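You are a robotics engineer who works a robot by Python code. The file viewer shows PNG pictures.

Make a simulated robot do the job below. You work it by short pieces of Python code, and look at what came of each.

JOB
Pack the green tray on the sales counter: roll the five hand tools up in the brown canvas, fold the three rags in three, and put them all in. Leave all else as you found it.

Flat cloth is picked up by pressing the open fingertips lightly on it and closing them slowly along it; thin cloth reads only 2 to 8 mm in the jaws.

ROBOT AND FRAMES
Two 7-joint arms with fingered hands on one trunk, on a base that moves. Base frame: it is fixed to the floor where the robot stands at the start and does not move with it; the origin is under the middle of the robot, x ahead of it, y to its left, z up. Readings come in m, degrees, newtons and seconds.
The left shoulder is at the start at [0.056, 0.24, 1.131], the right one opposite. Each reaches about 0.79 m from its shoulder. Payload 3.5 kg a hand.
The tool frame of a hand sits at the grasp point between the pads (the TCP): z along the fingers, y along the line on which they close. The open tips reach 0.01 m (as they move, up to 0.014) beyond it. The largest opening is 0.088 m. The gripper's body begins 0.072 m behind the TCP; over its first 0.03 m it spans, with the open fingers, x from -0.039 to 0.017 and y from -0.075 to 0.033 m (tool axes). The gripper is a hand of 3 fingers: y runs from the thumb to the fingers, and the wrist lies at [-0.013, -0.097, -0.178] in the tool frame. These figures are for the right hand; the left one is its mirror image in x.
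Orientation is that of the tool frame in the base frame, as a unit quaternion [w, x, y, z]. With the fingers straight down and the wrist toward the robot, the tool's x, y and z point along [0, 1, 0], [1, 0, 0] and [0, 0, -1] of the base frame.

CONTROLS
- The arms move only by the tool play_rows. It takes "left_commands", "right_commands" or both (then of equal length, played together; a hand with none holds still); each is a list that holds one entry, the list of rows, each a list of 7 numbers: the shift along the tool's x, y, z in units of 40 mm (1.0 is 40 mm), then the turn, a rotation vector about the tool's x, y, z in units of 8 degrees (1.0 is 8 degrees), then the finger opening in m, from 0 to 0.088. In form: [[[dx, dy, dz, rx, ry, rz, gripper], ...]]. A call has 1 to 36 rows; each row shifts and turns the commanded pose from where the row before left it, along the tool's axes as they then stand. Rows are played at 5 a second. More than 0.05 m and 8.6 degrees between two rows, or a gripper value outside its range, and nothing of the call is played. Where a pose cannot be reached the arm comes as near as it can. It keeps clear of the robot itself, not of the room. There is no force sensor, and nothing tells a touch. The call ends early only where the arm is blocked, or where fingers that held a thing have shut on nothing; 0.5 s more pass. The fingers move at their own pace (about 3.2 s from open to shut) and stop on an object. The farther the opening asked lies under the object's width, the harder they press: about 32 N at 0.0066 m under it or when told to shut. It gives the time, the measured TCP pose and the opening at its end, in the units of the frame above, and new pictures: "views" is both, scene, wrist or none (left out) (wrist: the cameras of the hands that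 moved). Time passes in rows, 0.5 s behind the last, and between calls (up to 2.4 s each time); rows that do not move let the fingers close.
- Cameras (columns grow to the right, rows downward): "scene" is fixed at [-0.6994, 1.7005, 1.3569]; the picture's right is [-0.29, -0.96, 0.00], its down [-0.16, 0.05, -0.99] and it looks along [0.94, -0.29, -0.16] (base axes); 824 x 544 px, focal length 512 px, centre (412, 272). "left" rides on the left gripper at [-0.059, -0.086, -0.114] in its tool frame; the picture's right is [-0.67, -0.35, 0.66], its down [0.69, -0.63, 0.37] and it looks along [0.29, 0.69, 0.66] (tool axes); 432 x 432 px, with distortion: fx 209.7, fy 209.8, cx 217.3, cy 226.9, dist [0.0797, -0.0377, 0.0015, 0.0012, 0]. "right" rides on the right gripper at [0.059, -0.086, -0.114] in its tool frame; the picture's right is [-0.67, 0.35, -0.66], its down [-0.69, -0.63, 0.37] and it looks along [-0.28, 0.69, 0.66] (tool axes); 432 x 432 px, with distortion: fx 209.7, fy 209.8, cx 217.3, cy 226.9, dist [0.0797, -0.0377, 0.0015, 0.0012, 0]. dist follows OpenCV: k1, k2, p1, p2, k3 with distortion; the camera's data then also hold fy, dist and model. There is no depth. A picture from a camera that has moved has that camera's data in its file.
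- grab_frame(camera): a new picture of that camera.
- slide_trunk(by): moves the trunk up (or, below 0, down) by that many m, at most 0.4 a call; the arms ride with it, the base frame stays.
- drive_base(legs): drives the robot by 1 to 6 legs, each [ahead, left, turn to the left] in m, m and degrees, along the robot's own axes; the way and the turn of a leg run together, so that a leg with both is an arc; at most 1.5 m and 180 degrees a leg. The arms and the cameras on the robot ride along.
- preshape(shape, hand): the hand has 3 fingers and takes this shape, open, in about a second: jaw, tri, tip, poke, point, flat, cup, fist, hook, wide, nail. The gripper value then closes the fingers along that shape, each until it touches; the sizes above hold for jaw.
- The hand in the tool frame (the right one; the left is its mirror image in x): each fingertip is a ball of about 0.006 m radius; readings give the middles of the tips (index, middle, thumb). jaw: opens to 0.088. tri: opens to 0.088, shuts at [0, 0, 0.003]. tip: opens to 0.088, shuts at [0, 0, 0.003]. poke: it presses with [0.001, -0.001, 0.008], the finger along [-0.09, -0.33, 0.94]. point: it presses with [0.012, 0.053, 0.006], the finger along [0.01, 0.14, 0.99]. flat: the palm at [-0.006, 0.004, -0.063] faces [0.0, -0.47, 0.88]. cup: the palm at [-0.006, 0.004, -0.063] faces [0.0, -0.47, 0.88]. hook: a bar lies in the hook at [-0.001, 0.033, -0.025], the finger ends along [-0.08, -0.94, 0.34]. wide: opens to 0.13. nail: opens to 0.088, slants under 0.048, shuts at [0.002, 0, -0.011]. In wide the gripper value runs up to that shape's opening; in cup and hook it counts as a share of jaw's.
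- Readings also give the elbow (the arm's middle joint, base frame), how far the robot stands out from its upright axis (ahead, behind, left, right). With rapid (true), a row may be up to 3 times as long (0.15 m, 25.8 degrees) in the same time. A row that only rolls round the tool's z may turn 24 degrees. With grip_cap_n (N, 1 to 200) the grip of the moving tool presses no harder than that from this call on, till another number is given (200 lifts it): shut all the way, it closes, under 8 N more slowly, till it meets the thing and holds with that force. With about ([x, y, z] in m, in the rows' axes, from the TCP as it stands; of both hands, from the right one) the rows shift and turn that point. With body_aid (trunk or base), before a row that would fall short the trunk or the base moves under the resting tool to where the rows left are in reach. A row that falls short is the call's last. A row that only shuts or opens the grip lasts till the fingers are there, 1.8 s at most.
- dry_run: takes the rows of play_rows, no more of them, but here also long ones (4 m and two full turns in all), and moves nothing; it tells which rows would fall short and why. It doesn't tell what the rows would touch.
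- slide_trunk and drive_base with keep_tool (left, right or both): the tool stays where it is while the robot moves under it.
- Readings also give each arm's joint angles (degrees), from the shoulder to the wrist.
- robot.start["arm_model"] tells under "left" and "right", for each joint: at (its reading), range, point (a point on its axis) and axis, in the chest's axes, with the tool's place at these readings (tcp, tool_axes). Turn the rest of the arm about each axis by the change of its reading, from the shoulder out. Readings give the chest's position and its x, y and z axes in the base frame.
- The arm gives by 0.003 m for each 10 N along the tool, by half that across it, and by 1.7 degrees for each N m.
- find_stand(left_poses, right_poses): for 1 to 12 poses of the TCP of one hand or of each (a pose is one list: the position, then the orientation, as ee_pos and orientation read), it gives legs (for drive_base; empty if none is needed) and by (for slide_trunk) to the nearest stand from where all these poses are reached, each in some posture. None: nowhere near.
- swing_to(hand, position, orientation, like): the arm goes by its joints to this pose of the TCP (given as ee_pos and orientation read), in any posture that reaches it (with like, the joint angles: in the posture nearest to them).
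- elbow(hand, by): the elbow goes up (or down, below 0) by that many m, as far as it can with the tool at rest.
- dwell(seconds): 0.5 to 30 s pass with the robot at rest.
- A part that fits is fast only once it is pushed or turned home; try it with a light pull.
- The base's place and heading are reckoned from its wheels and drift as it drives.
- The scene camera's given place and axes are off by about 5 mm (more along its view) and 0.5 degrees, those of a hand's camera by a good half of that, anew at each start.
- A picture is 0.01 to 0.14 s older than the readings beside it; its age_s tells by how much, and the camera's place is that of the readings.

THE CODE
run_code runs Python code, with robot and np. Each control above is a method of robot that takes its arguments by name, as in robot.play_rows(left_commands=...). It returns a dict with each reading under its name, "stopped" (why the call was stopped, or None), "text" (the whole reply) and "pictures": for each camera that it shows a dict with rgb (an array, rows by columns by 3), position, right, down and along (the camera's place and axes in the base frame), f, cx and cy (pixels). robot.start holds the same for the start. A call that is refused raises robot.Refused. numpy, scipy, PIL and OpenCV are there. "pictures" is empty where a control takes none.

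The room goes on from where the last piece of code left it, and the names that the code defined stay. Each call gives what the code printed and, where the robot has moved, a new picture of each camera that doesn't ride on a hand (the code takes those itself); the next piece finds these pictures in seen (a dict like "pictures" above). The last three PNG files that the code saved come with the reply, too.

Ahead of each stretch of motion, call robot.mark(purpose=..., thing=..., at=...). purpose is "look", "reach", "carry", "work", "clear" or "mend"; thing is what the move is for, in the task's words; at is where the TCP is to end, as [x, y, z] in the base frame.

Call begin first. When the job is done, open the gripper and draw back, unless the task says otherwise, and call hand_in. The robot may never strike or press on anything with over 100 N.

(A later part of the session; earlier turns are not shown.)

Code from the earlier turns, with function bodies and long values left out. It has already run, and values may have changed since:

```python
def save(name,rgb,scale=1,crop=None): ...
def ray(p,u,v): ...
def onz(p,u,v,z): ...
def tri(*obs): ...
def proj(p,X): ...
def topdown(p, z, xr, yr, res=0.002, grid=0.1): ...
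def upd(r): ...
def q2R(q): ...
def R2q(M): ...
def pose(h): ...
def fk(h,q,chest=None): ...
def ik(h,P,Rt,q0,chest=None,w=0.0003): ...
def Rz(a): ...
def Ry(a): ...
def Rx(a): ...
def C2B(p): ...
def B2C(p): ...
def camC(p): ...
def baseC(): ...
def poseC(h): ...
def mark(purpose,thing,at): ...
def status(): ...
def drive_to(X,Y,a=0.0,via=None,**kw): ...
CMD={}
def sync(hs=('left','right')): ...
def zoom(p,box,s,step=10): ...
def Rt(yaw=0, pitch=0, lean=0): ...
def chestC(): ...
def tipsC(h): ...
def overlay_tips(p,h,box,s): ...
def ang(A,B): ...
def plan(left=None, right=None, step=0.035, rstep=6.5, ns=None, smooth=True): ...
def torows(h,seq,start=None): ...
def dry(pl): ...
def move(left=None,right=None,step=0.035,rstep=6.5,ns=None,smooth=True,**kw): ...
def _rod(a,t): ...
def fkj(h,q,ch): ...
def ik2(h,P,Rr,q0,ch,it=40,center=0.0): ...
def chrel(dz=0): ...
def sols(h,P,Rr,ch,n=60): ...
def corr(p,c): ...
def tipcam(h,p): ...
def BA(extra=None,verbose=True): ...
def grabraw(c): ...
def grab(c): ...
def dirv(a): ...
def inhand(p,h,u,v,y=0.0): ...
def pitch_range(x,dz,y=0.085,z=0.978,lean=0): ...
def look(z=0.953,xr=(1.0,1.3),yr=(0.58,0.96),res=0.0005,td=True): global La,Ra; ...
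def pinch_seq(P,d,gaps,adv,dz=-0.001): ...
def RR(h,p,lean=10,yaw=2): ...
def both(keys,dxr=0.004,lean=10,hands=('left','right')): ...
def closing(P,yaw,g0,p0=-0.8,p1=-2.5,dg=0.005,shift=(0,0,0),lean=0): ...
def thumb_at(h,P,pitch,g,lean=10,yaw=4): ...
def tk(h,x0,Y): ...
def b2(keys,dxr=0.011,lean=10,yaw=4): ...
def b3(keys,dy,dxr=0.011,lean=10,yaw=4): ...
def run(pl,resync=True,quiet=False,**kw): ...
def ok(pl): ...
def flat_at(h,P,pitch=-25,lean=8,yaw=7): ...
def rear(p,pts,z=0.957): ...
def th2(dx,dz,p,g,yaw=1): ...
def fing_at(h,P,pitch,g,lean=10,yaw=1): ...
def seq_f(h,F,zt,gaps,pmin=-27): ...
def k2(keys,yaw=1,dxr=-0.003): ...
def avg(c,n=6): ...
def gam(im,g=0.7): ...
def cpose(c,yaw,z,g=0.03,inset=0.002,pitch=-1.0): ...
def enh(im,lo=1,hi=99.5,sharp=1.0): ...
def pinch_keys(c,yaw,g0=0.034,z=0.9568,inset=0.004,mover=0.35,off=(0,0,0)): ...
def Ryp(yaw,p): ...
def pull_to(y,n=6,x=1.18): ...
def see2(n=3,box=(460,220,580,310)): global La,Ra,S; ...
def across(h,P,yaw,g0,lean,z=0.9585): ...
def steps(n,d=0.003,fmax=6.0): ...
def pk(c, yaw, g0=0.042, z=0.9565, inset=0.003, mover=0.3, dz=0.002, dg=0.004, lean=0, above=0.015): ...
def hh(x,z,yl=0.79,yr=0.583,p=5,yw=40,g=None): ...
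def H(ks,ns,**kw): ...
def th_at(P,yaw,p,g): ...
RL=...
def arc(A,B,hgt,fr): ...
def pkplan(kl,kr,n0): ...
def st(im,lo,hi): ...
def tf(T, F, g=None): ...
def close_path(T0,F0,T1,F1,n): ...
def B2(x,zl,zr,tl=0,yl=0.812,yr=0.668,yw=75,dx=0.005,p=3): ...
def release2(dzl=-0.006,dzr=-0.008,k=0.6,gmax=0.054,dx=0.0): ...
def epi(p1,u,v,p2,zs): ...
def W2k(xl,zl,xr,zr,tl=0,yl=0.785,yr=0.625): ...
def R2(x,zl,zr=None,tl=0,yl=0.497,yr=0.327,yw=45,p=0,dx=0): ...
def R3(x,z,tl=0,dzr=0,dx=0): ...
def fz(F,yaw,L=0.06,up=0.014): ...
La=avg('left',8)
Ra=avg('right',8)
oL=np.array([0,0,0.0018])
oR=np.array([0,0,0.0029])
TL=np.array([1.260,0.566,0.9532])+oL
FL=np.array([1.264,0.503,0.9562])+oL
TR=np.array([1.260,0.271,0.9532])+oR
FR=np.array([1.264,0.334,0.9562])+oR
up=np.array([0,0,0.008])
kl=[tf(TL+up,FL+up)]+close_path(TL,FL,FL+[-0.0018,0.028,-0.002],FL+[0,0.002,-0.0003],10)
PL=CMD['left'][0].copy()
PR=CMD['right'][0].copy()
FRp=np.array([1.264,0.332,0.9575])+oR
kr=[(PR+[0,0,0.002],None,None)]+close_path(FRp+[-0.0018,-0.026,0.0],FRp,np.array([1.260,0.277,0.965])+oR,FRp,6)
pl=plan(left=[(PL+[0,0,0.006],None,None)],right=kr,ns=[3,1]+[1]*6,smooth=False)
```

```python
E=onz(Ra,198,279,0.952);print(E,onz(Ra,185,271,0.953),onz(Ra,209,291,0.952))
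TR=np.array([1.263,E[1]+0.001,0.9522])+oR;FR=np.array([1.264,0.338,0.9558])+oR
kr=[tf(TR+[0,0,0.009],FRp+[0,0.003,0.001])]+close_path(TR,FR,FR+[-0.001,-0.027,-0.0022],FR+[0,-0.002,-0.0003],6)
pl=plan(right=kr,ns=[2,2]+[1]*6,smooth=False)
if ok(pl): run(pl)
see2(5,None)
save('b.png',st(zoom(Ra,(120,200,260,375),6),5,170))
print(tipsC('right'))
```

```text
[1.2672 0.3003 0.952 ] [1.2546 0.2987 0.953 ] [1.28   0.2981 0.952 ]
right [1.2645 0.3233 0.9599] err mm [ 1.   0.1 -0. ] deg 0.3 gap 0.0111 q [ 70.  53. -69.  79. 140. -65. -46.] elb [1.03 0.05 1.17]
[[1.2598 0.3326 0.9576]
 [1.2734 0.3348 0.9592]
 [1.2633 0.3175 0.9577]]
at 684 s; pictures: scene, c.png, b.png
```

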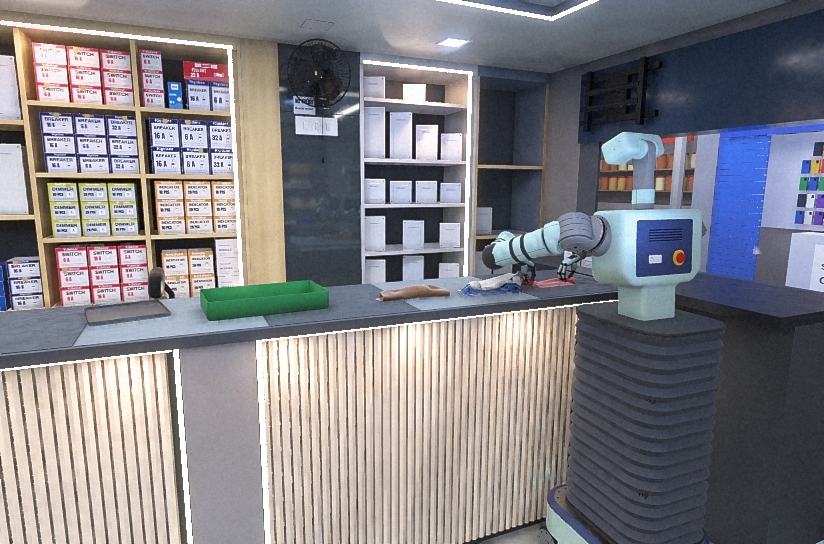

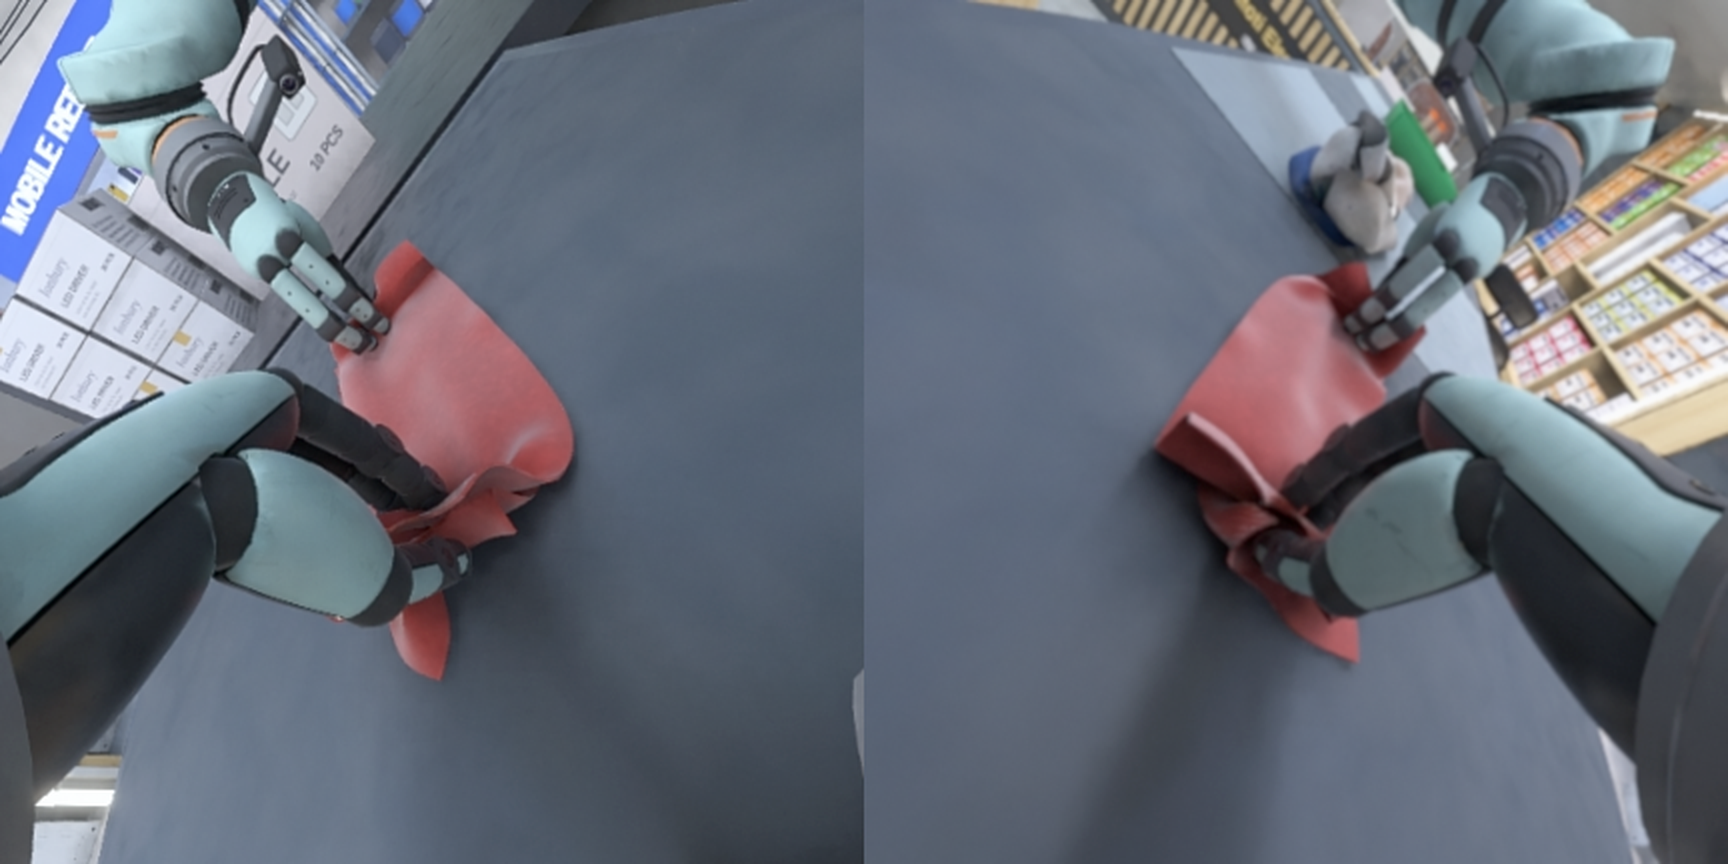

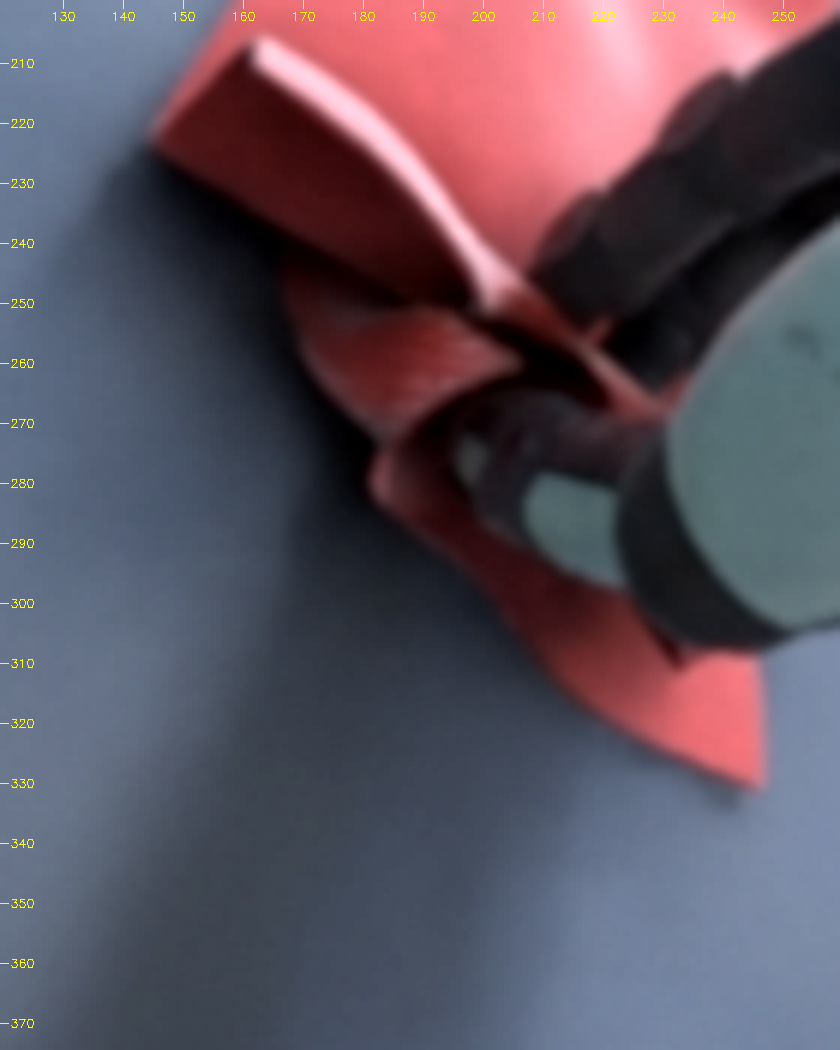

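```python
mark('carry','folded red rag: to the green tray',[1.25,0.517,1.09])
PL=CMD['left'][0].copy();PR=CMD['right'][0].copy()
pl=plan(left=[None,([PL[0],PL[1],0.99],None,None),([1.255,PL[1]+0.002,1.05],None,None)],right=[(None,None,0.0),([PR[0],PR[1],0.991],None,None),([1.255,PR[1]-0.003,1.051],None,None)],ns=[3,3,3],smooth=False)
if ok(pl): run(pl,grip_cap_n=16)
see2(5,(510,245,590,300))
save('b.png',np.hstack([st(zoom(La,(165,200,305,375),6),5,170),st(zoom(Ra,(120,200,260,375),6),5,170)]))
```

```text
left [1.2556 0.5195 1.0484] err mm [ 0.6 -0.7 -1.6] deg 0.4 gap 0.0087 q [ 70.  44. -48.  84. 125. -82. -16.] elb [1.05 0.83 1.16]
right [1.2553 0.32   1.0485] err mm [ 0.3 -0.2 -2.5] deg 0.2 gap 0.0072 q [ 77.  59. -66.  85. 144. -71. -36.] elb [1.03 0.03 1.22]
at 688 s; pictures: scene, c.png, a.png, b.png
```

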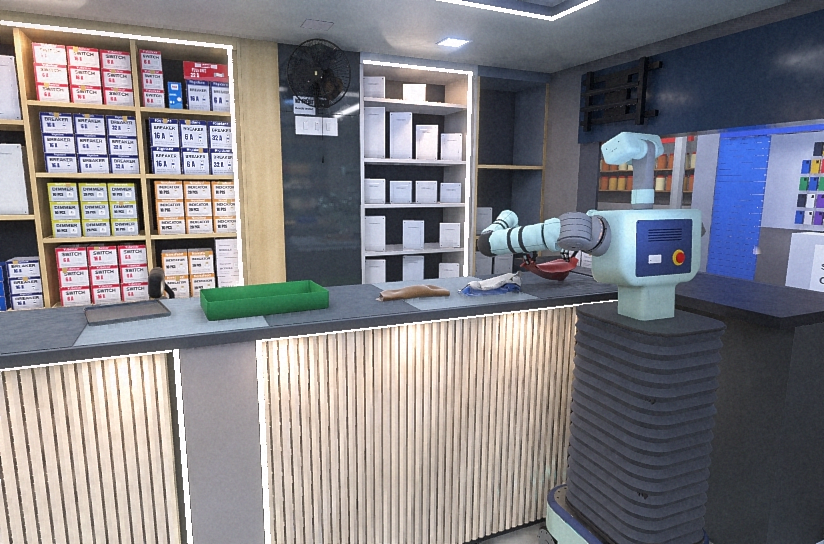

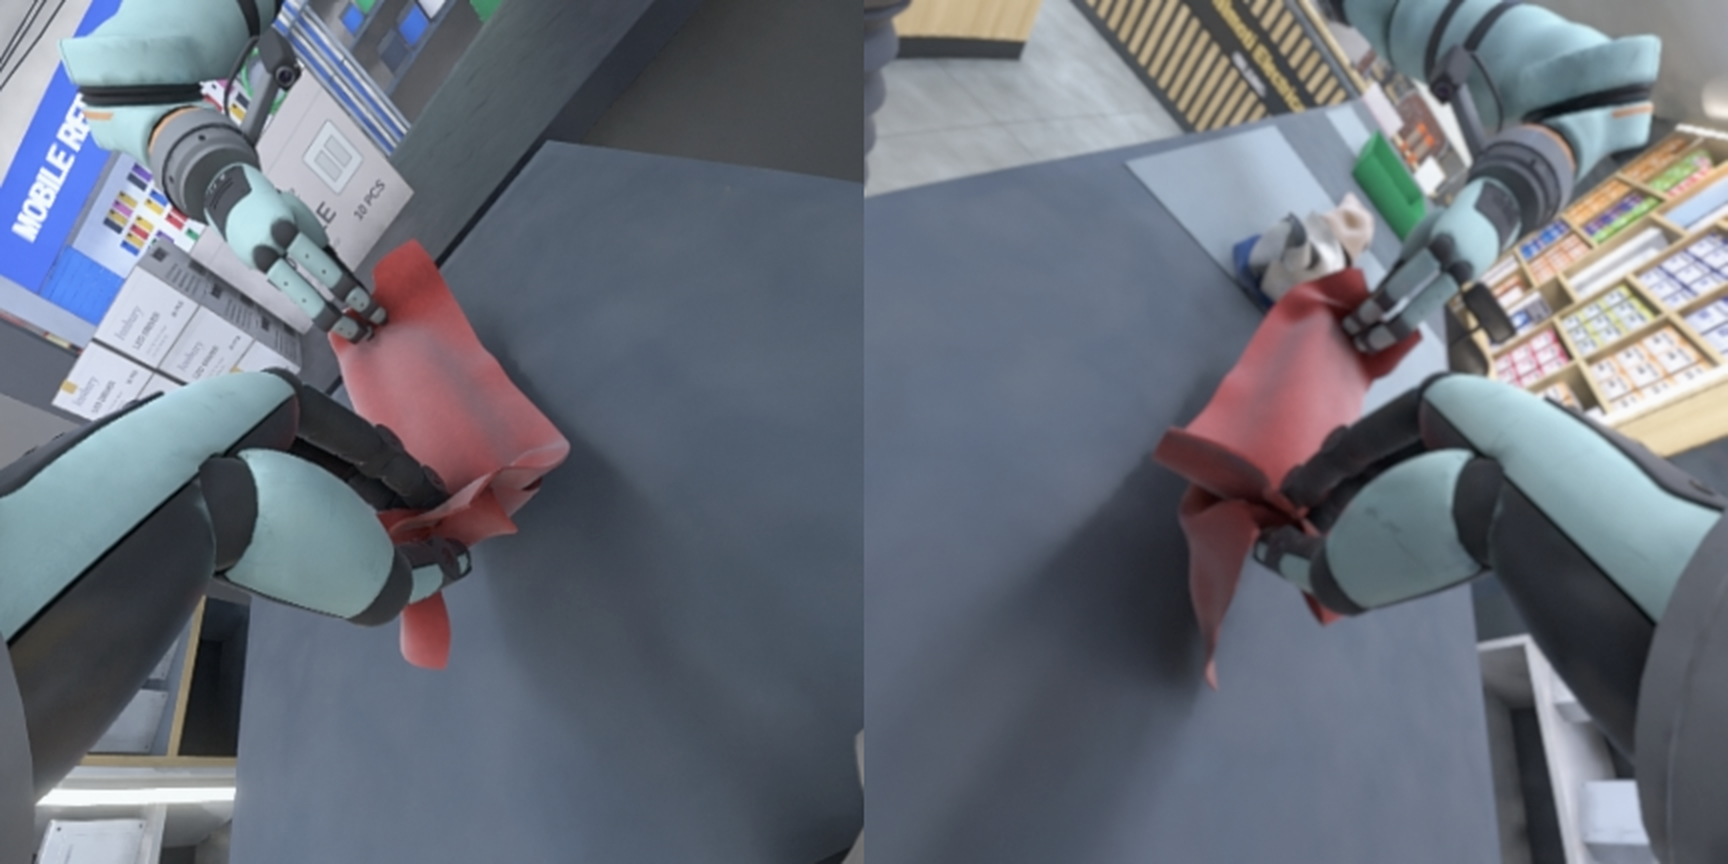

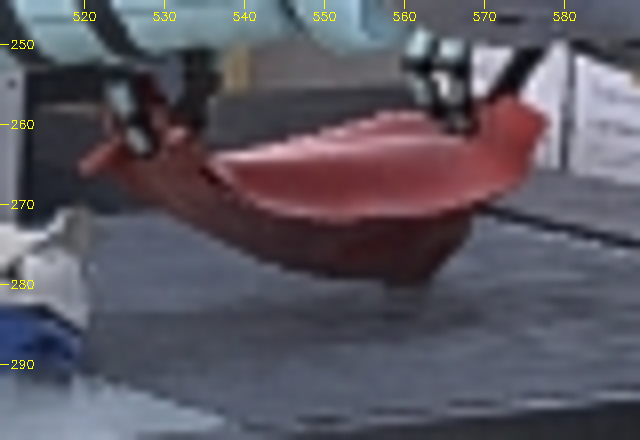

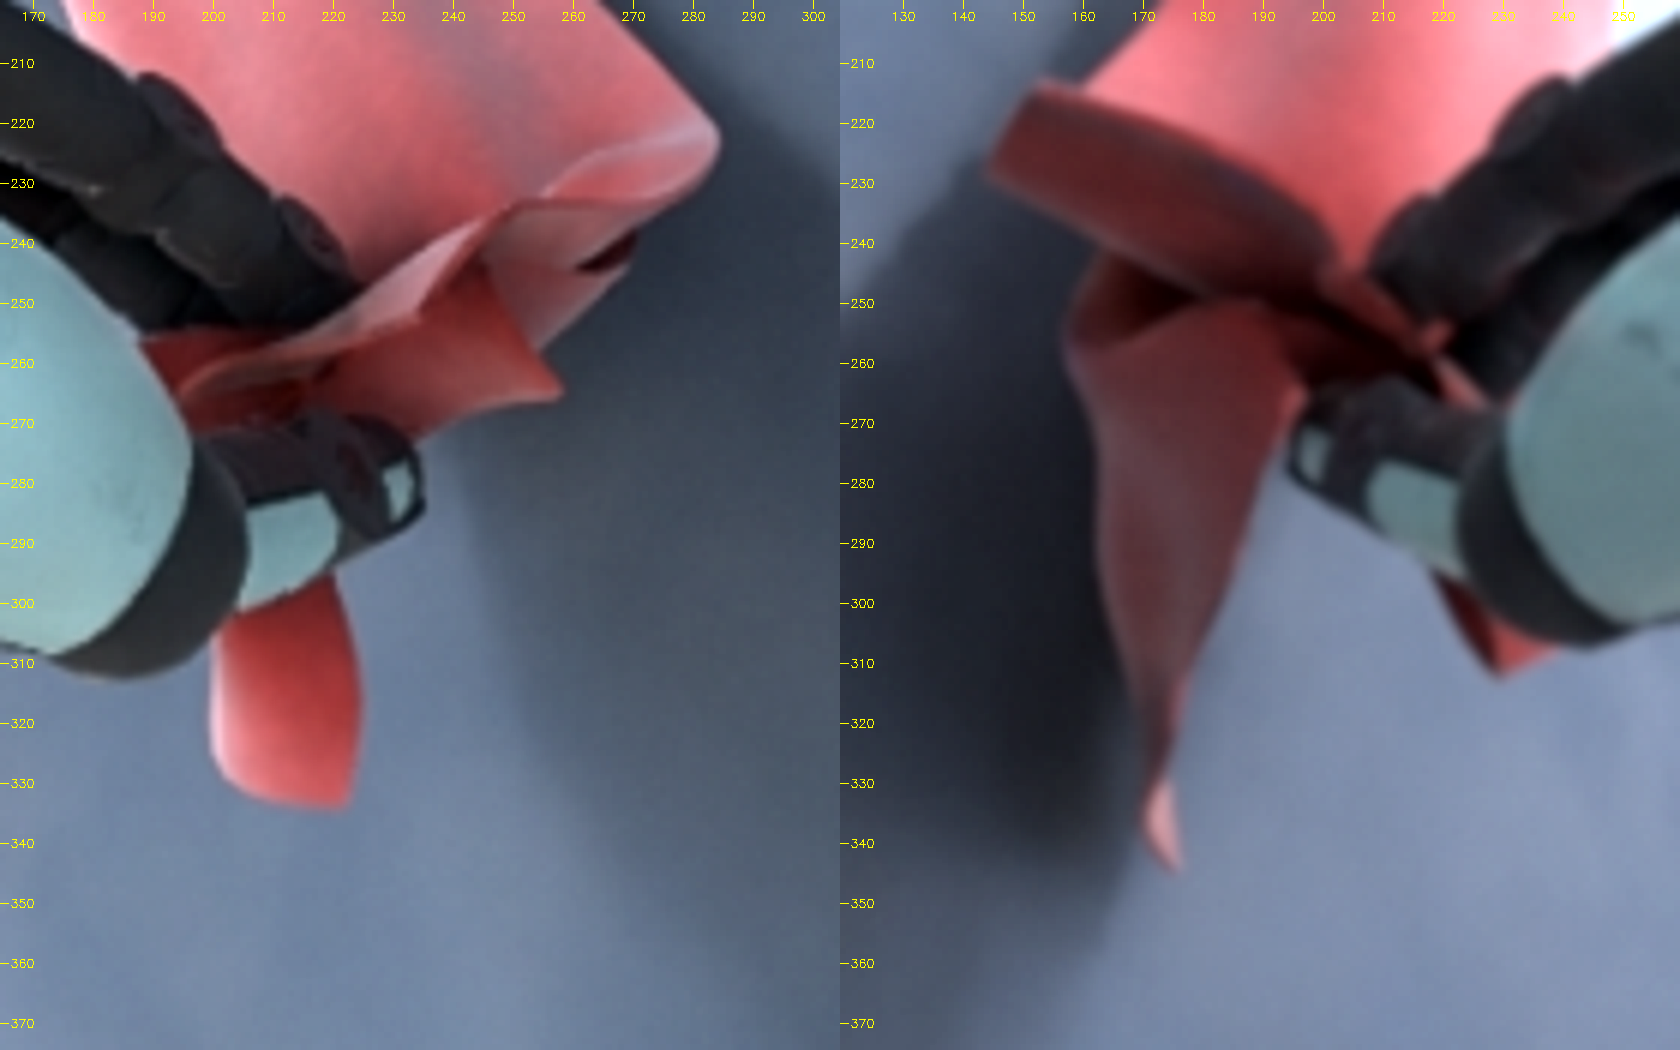

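```python
mark('carry','folded red rag: to the green tray',[1.22,1.64,1.15])
PL=CMD['left'][0].copy();PR=CMD['right'][0].copy()
pl=plan(left=[(PL+[0,0,0.065],None,None)],right=[(PR+[0,0,0.065],None,None)],ns=[3])
if ok(pl): run(pl)
r=upd(robot.slide_trunk(by=0.04));sync();print(r['stopped'],poseC('left')[0],poseC('right')[0],[CMD[h][2] for h in CMD])
r=drive_to(0.70,1.575,0.0,via=[(0.705,0.60,0.0)]);print(r['stopped'],baseC())
status()
see2(4,(180,230,360,340))
```

```text
left [1.2565 0.5192 1.1134] err mm [ 1.5 -1.  -1.6] deg 0.5 gap 0.0087 q [ 77.  46. -48.  83. 131. -87. -11.] elb [1.06 0.82 1.2 ]
right [1.2562 0.3198 1.1127] err mm [ 1.2 -0.4 -3.3] deg 0.2 gap 0.0072 q [ 84.  61. -65.  84. 149. -78. -30.] elb [1.03 0.04 1.25]
None [1.257  0.5189 1.1522] [1.2569 0.3199 1.1517] [0.0, 0.0]
None [ 0.7009  1.569  -0.15  ]
t 696.6 stopped None baseC [ 0.7009  1.569  -0.15  ] chest [0.6895 1.5639 1.2525] trunk [-0.328, 0.127] out [0.58, 0.26, 0.43, 0.48]
  left [1.223  1.6276 1.1535] y [ 0.07 -0.99  0.1 ] z [ 0.01 -0.1  -0.99] gap 0.0087 [74.3, 42.5, -44.3, 80.4, 129.9, -90.2, -10.7] elb [1.02  1.925 1.232]
  right [1.2225 1.4285 1.1527] y [0.05 0.99 0.12] z [ 0.01  0.12 -0.99] gap 0.0072 [71.2, 52.2, -44.2, 80.9, 139.2, -92.2, -19.3] elb [0.995 1.162 1.238]
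at 697 s; pictures: scene, c.png, a.png
```

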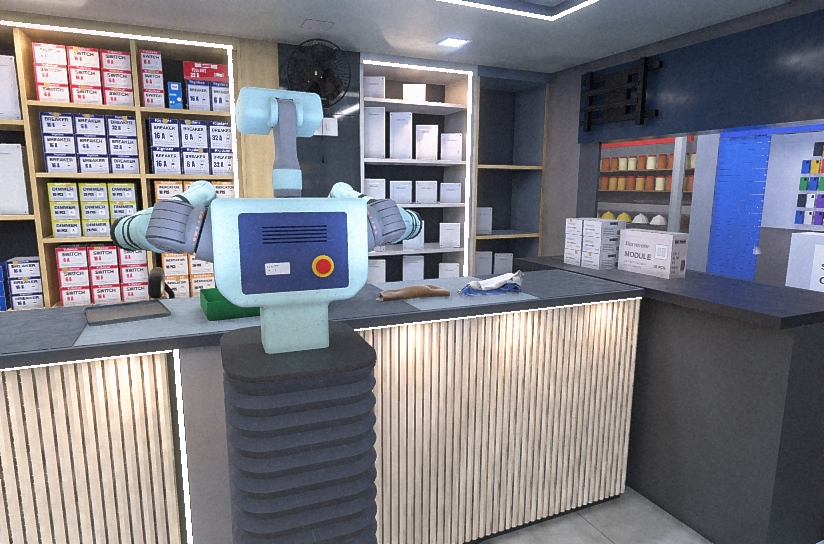

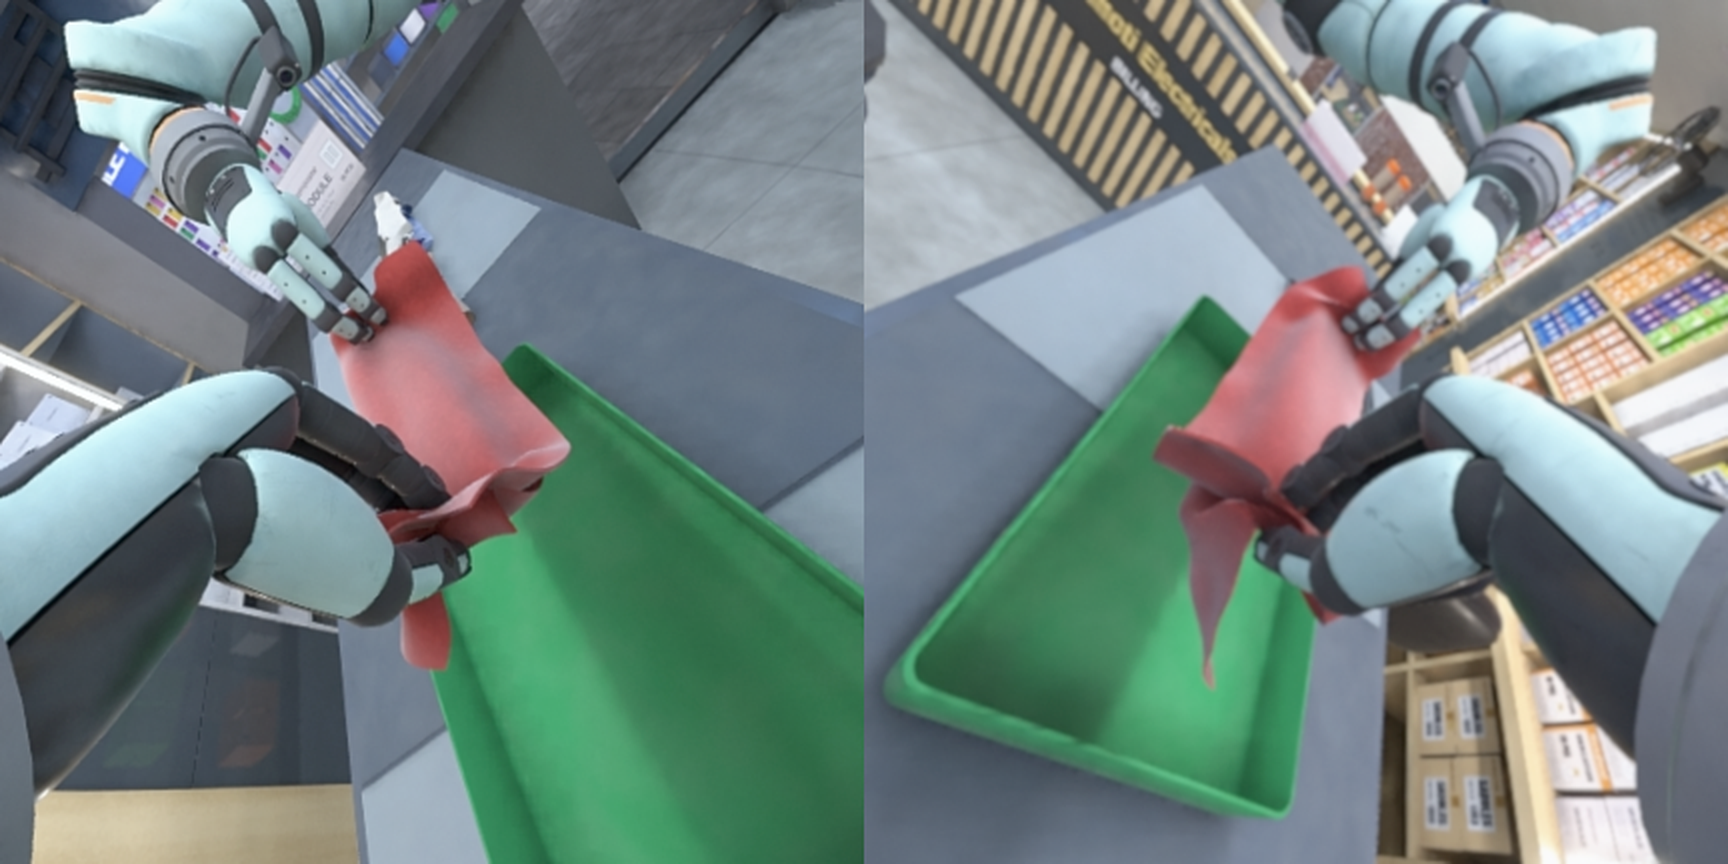

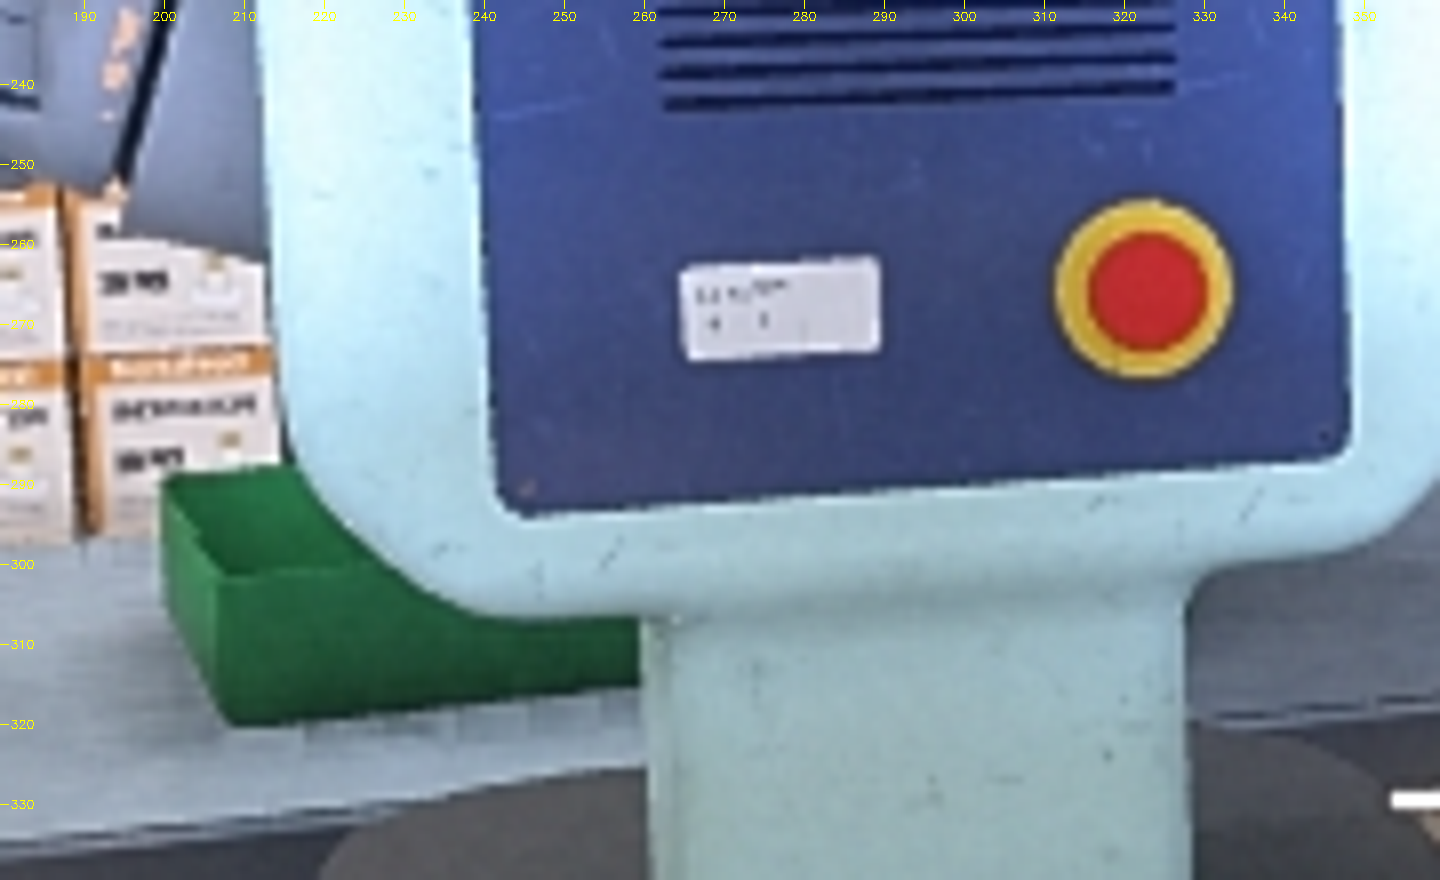

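```python
print('near right rim',tri((La,525/2,346/2),(Ra,(899-864)/2,668/2)))
for z in (1.005,1.015,1.025):
    print(z,'R:',[np.round(onz(Ra,(u-864)/2,v/2,z),3)[:2] for u,v in[(905,668),(1285,812),(1203,297),(1310,625)]],'L:',[np.round(onz(La,u/2,v/2,z),3)[:2] for u,v in[(525,346),(860,598),(490,860),(435,672)]])
print('front edge',onz(La,402/2,148/2,0.95),onz(La,860/2,303/2,0.95),onz(Ra,(868-864)/2,314/2,0.95),onz(Ra,(1270-864)/2,145/2,0.95))
a=topdown(La,1.015,(1.05,1.5),(1.28,1.85),0.0008,0.05);b=topdown(Ra,1.015,(1.05,1.5),(1.28,1.85),0.0008,0.05)
save('b.png',np.hstack([np.array(a),np.array(b)]))
```

```text
near right rim (array([1.1667, 1.3797, 1.0049]), [0.0016109458305462387, 0.0016109458305461387])
1.005 R: [array([1.167, 1.381]), array([1.383, 1.402]), array([1.129, 1.747]), array([1.37 , 1.514])] L: [array([1.168, 1.38 ]), array([1.136, 1.665]), array([1.356, 1.691]), array([1.364, 1.591])]
1.015 R: [array([1.166, 1.379]), array([1.374, 1.399]), array([1.13, 1.73]), array([1.361, 1.507])] L: [array([1.168, 1.393]), array([1.137, 1.667]), array([1.348, 1.693]), array([1.356, 1.596])]
1.025 R: [array([1.166, 1.377]), array([1.365, 1.397]), array([1.131, 1.714]), array([1.353, 1.5  ])] L: [array([1.167, 1.407]), array([1.138, 1.669]), array([1.34 , 1.694]), array([1.348, 1.601])]
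front edge [1.0714 0.1441 0.95  ] [1.0053 1.518  0.95  ] [1.0083 1.5334 0.95  ] [0.9686 2.5093 0.95  ]
at 697 s; pictures: b.png
```

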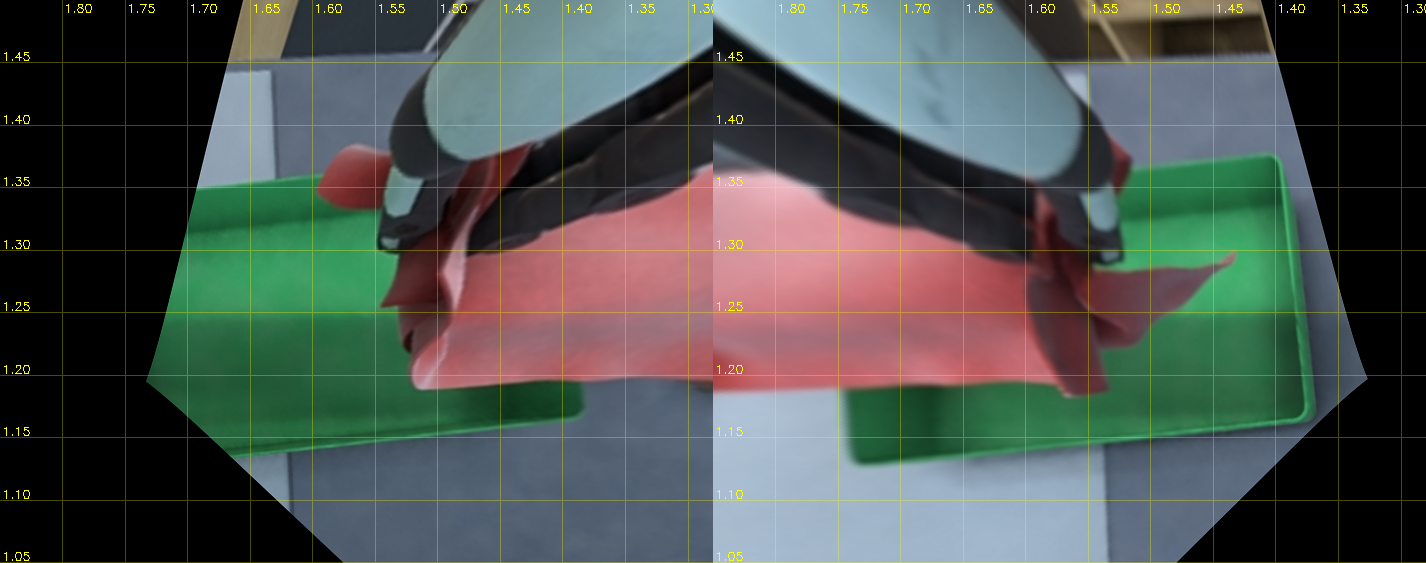

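```python
def rig0():
    global G0
    c=(CMD['left'][0]+CMD['right'][0])/2
    G0={h:(CMD[h][0]-c,CMD[h][1].copy()) for h in('left','right')};return c
def rig(c,a=0,tl=0,sp=0):
    Q=Rz(a)@Ry(tl)
    return tuple((np.array(c,float)+Q@(G0[h][0]+np.array([0,s*sp/2,0])),Q@G0[h][1],None) for h,s in(('left',1),('right',-1)))
print(rig0(),G0['left'][0])
mark('carry','folded red rag: into the green tray',[1.197,1.667,0.972])
ks=[rig([1.275,1.55,1.10],4,-6),rig([1.288,1.556,1.058],5.8,-6),rig([1.25,1.562,1.015],5.8,-3)]
r=H(ks,[3,2,3])
see2(4,None)
```

```text
[1.2227 1.5281 1.1531] [0.0002 0.0996 0.0004]
left [1.2393 1.6626 1.0152] err mm [-0.8  1.5 -0.2] deg 0.4 gap 0.0084 q [ 57.  41. -43.  81. 113. -76. -23.] elb [0.99 1.94 1.15]
right [1.2586 1.4646 1.0141] err mm [-1.3  1.7 -0.5] deg 0.2 gap 0.0069 q [ 63.  36. -44.  64. 127. -87. -41.] elb [1.01 1.22 1.16]
at 699 s; pictures: scene, c.png
```

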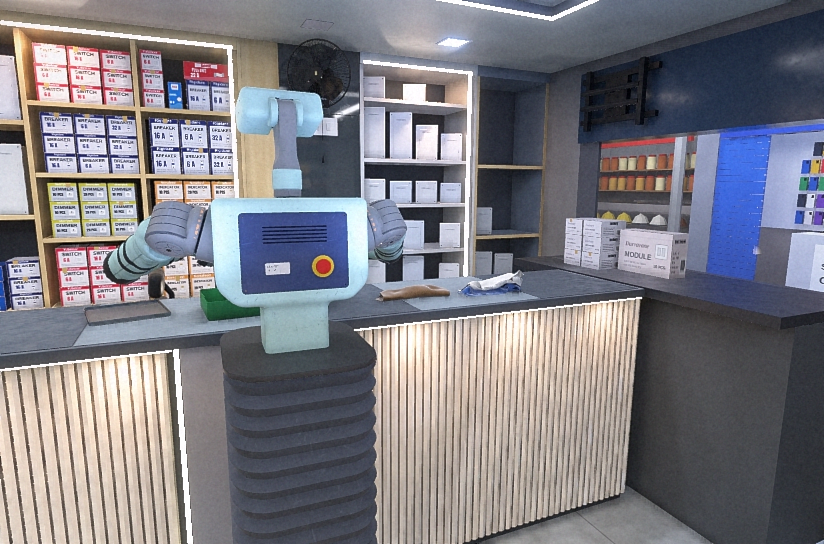

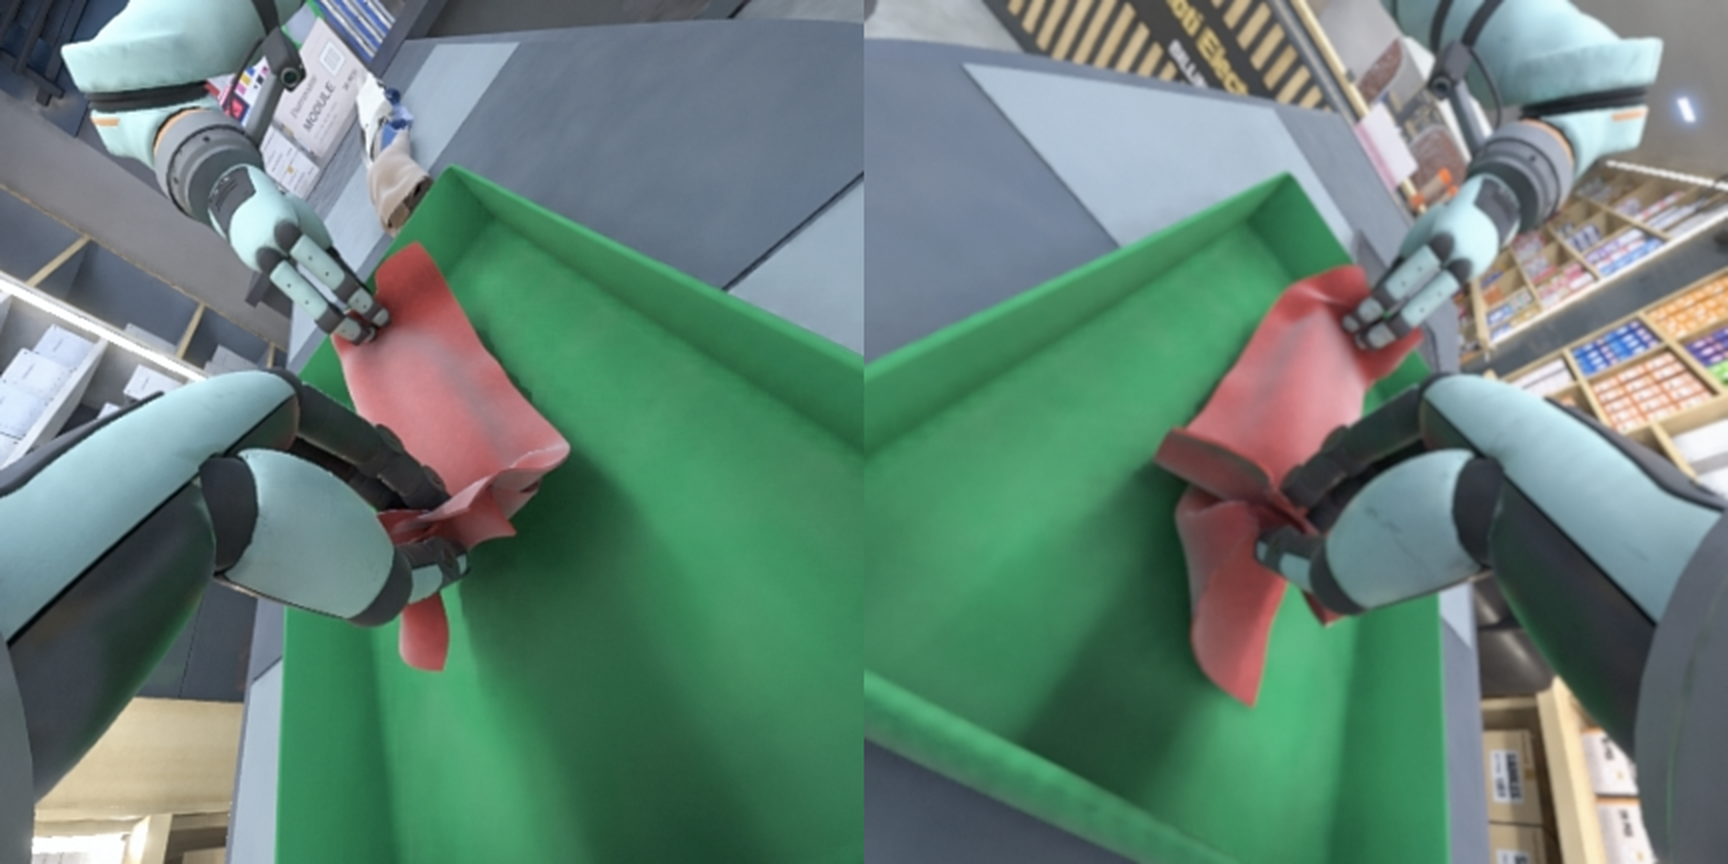

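```python
for z in (1.005,1.012):
    print('rim',z,[np.round(onz(La,u/2,v/2,z),3)[:2] for u,v in[(450,167),(722,288),(862,357),(288,620),(278,860)]],[np.round(onz(Ra,(u-864)/2,v/2,z),3)[:2] for u,v in[(1290,173),(1120,247),(866,372),(866,680),(1215,860),(1440,620),(1447,860)]])
print('floor',[np.round(onz(La,u/2,v/2,0.954),3)[:2] for u,v in[(490,217),(700,350),(862,450),(372,650),(395,860)]],[np.round(onz(Ra,(u-864)/2,v/2,0.954),3)[:2] for u,v in[(1245,218),(1050,345),(866,455),(1355,640),(1335,860)]])
print('flap tip',onz(Ra,(1254-864)/2,707/2,0.956))
```

```text
rim 1.005 [array([1.167, 1.366]), array([1.132, 1.642]), array([1.129, 1.682]), array([1.367, 1.636]), array([1.358, 1.729])] [array([1.126, 1.762]), array([1.148, 1.514]), array([1.16 , 1.418]), array([1.206, 1.381]), array([1.287, 1.388]), array([1.379, 1.521]), array([1.388, 1.427])]
rim 1.012 [array([1.167, 1.39 ]), array([1.134, 1.649]), array([1.131, 1.686]), array([1.354, 1.643]), array([1.345, 1.73 ])] [array([1.131, 1.736]), array([1.152, 1.505]), array([1.163, 1.415]), array([1.205, 1.38 ]), array([1.282, 1.387]), array([1.368, 1.511]), array([1.376, 1.423])]
floor [array([1.17 , 1.363]), array([1.14 , 1.613]), array([1.133, 1.677]), array([1.362, 1.647]), array([1.354, 1.734])] [array([1.125, 1.756]), array([1.154, 1.501]), array([1.161, 1.426]), array([1.374, 1.514]), array([1.388, 1.422])]
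flap tip [1.3196 1.4444 0.956 ]
at 699 s; pictures: none, as the robot has not moved
```

```python
r=H([rig([1.222,1.567,0.988],5.8,0),rig([1.203,1.571,0.9665],5.8,0,0.002)],[2,3])
see2(3,None);La1,Ra1=La,Ra
a=topdown(La,0.962,(1.1,1.40),(1.36,1.80),0.0006,0.05);b=topdown(Ra,0.962,(1.1,1.40),(1.36,1.80),0.0006,0.05)
save('b.png',np.hstack([np.array(a),np.array(b)]))
print(tipsC('left'),tipsC('right'))
```

```text
left [1.1924 1.6724 0.9664] err mm [-0.6  1.4 -0.5] deg 0.3 gap 0.0084 q [ 49.  44. -44.  89. 110. -73. -22.] elb [0.96 1.96 1.12]
right [1.2134 1.4722 0.9664] err mm [0.4 1.3 0.3] deg 0.2 gap 0.0069 q [ 56.  38. -47.  74. 124. -81. -39.] elb [0.99 1.2  1.14]
[[1.1884 1.6633 0.9658]
 [1.2031 1.6644 0.9656]
 [1.1934 1.6787 0.9643]] [[1.2086 1.4798 0.9644]
 [1.2219 1.4807 0.9647]
 [1.2133 1.4675 0.9652]]
at 701 s; pictures: scene, c.png, b.png
```

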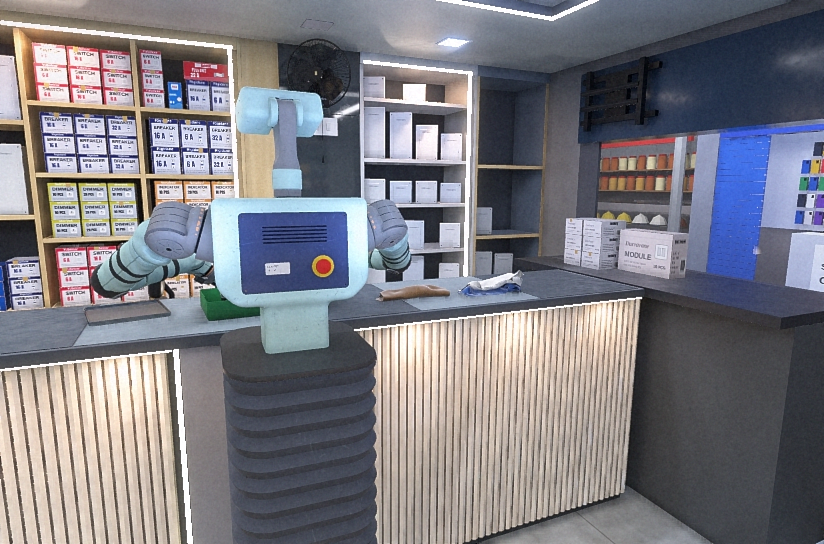

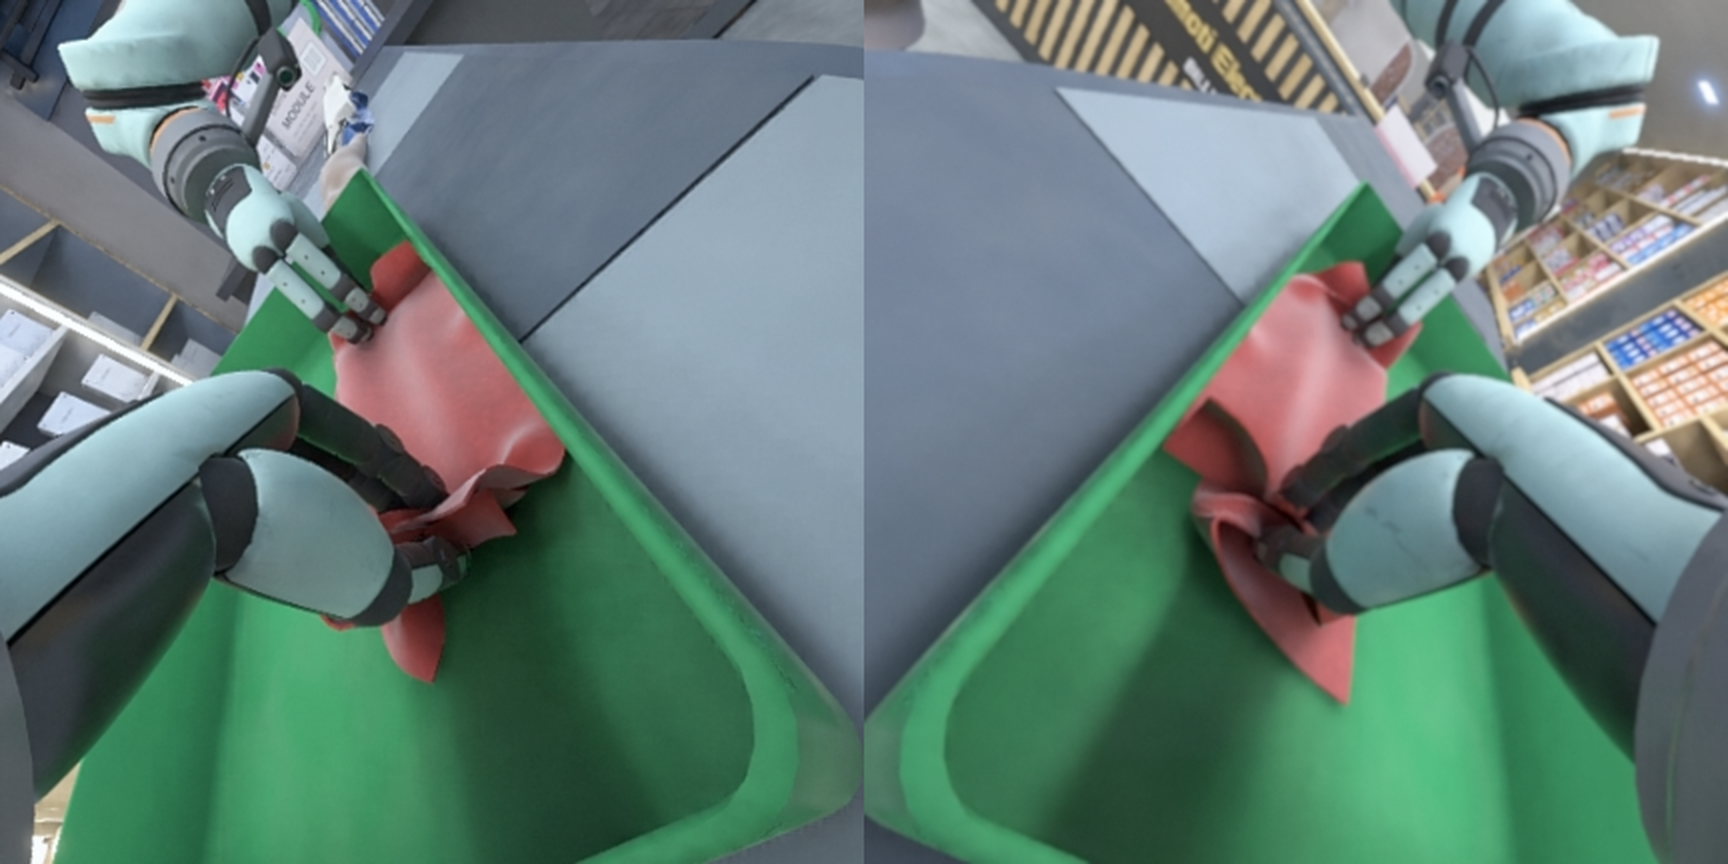

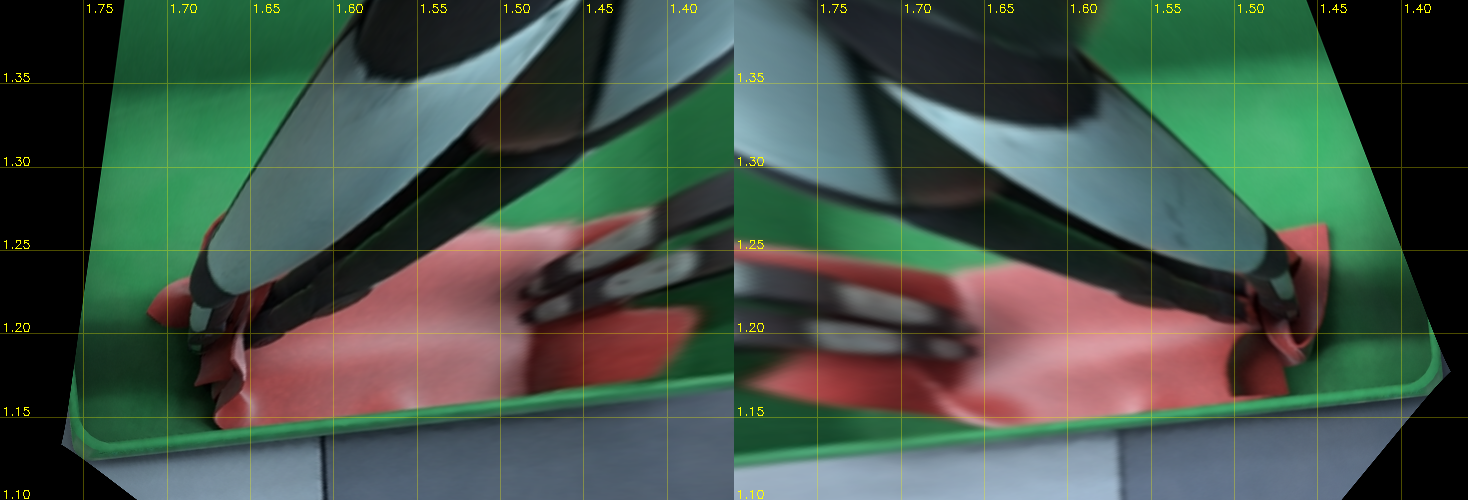

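```python
mark('clear','folded red rag: let go and smooth its ends',[1.22,1.72,1.10])
u=dirv(95.8);u=np.array([u[0],u[1],0.0])
def seq(F,s,z):
    F=np.array([F[0],F[1],z]);o=u*s;yw=-84.2 if s>0 else 95.8
    return [tf(F+o*0.03+[0,0,-0.001],F),tf(F+o*0.04+[0,0,0.0],F),tf(F+o*0.044+[0,0,0.005],F+o*0.002),
            tf(F+o*0.052+[0,0,0.010],F+o*0.016),tf(F+o*0.062+[0,0,0.011],F+o*0.030),tf(F+o*0.072+[0,0,0.013],F+o*0.042+[0,0,0.002]),tf(F+o*0.070+[0,0,0.05],F+o*0.040+[0,0,0.04])]
kl=seq((1.194,1.664),1,0.9652)+[([1.22,1.72,1.11],RL(-70,0,15),0.05)]
kr=seq((1.214,1.481),-1,0.9652)+[([1.24,1.43,1.11],RL(78,0,15),0.05)]
pl=plan(left=kl,right=kr,ns=[2,2,2,2,2,2,2,3],smooth=False)
if ok(pl): run(pl)
see2(4,None)
a=topdown(La,0.962,(1.1,1.40),(1.36,1.80),0.0006,0.05);b=topdown(Ra,0.962,(1.1,1.40),(1.36,1.80),0.0006,0.05)
save('b.png',np.hstack([np.array(a),np.array(b)]))
```

```text
left [1.2193 1.7219 1.1102] err mm [-0.7  1.9  0.2] deg 0.3 gap 0.0477 q [ 76.  52. -55.  86. 124. -97.   8.] elb [1.   1.96 1.25]
right [1.2398 1.4322 1.1107] err mm [-0.2  2.2  0.7] deg 0.4 gap 0.0474 q [ 80.  46. -58.  76. 127. -98.  -2.] elb [1.02 1.2  1.26]
at 705 s; pictures: scene, c.png, b.png
```

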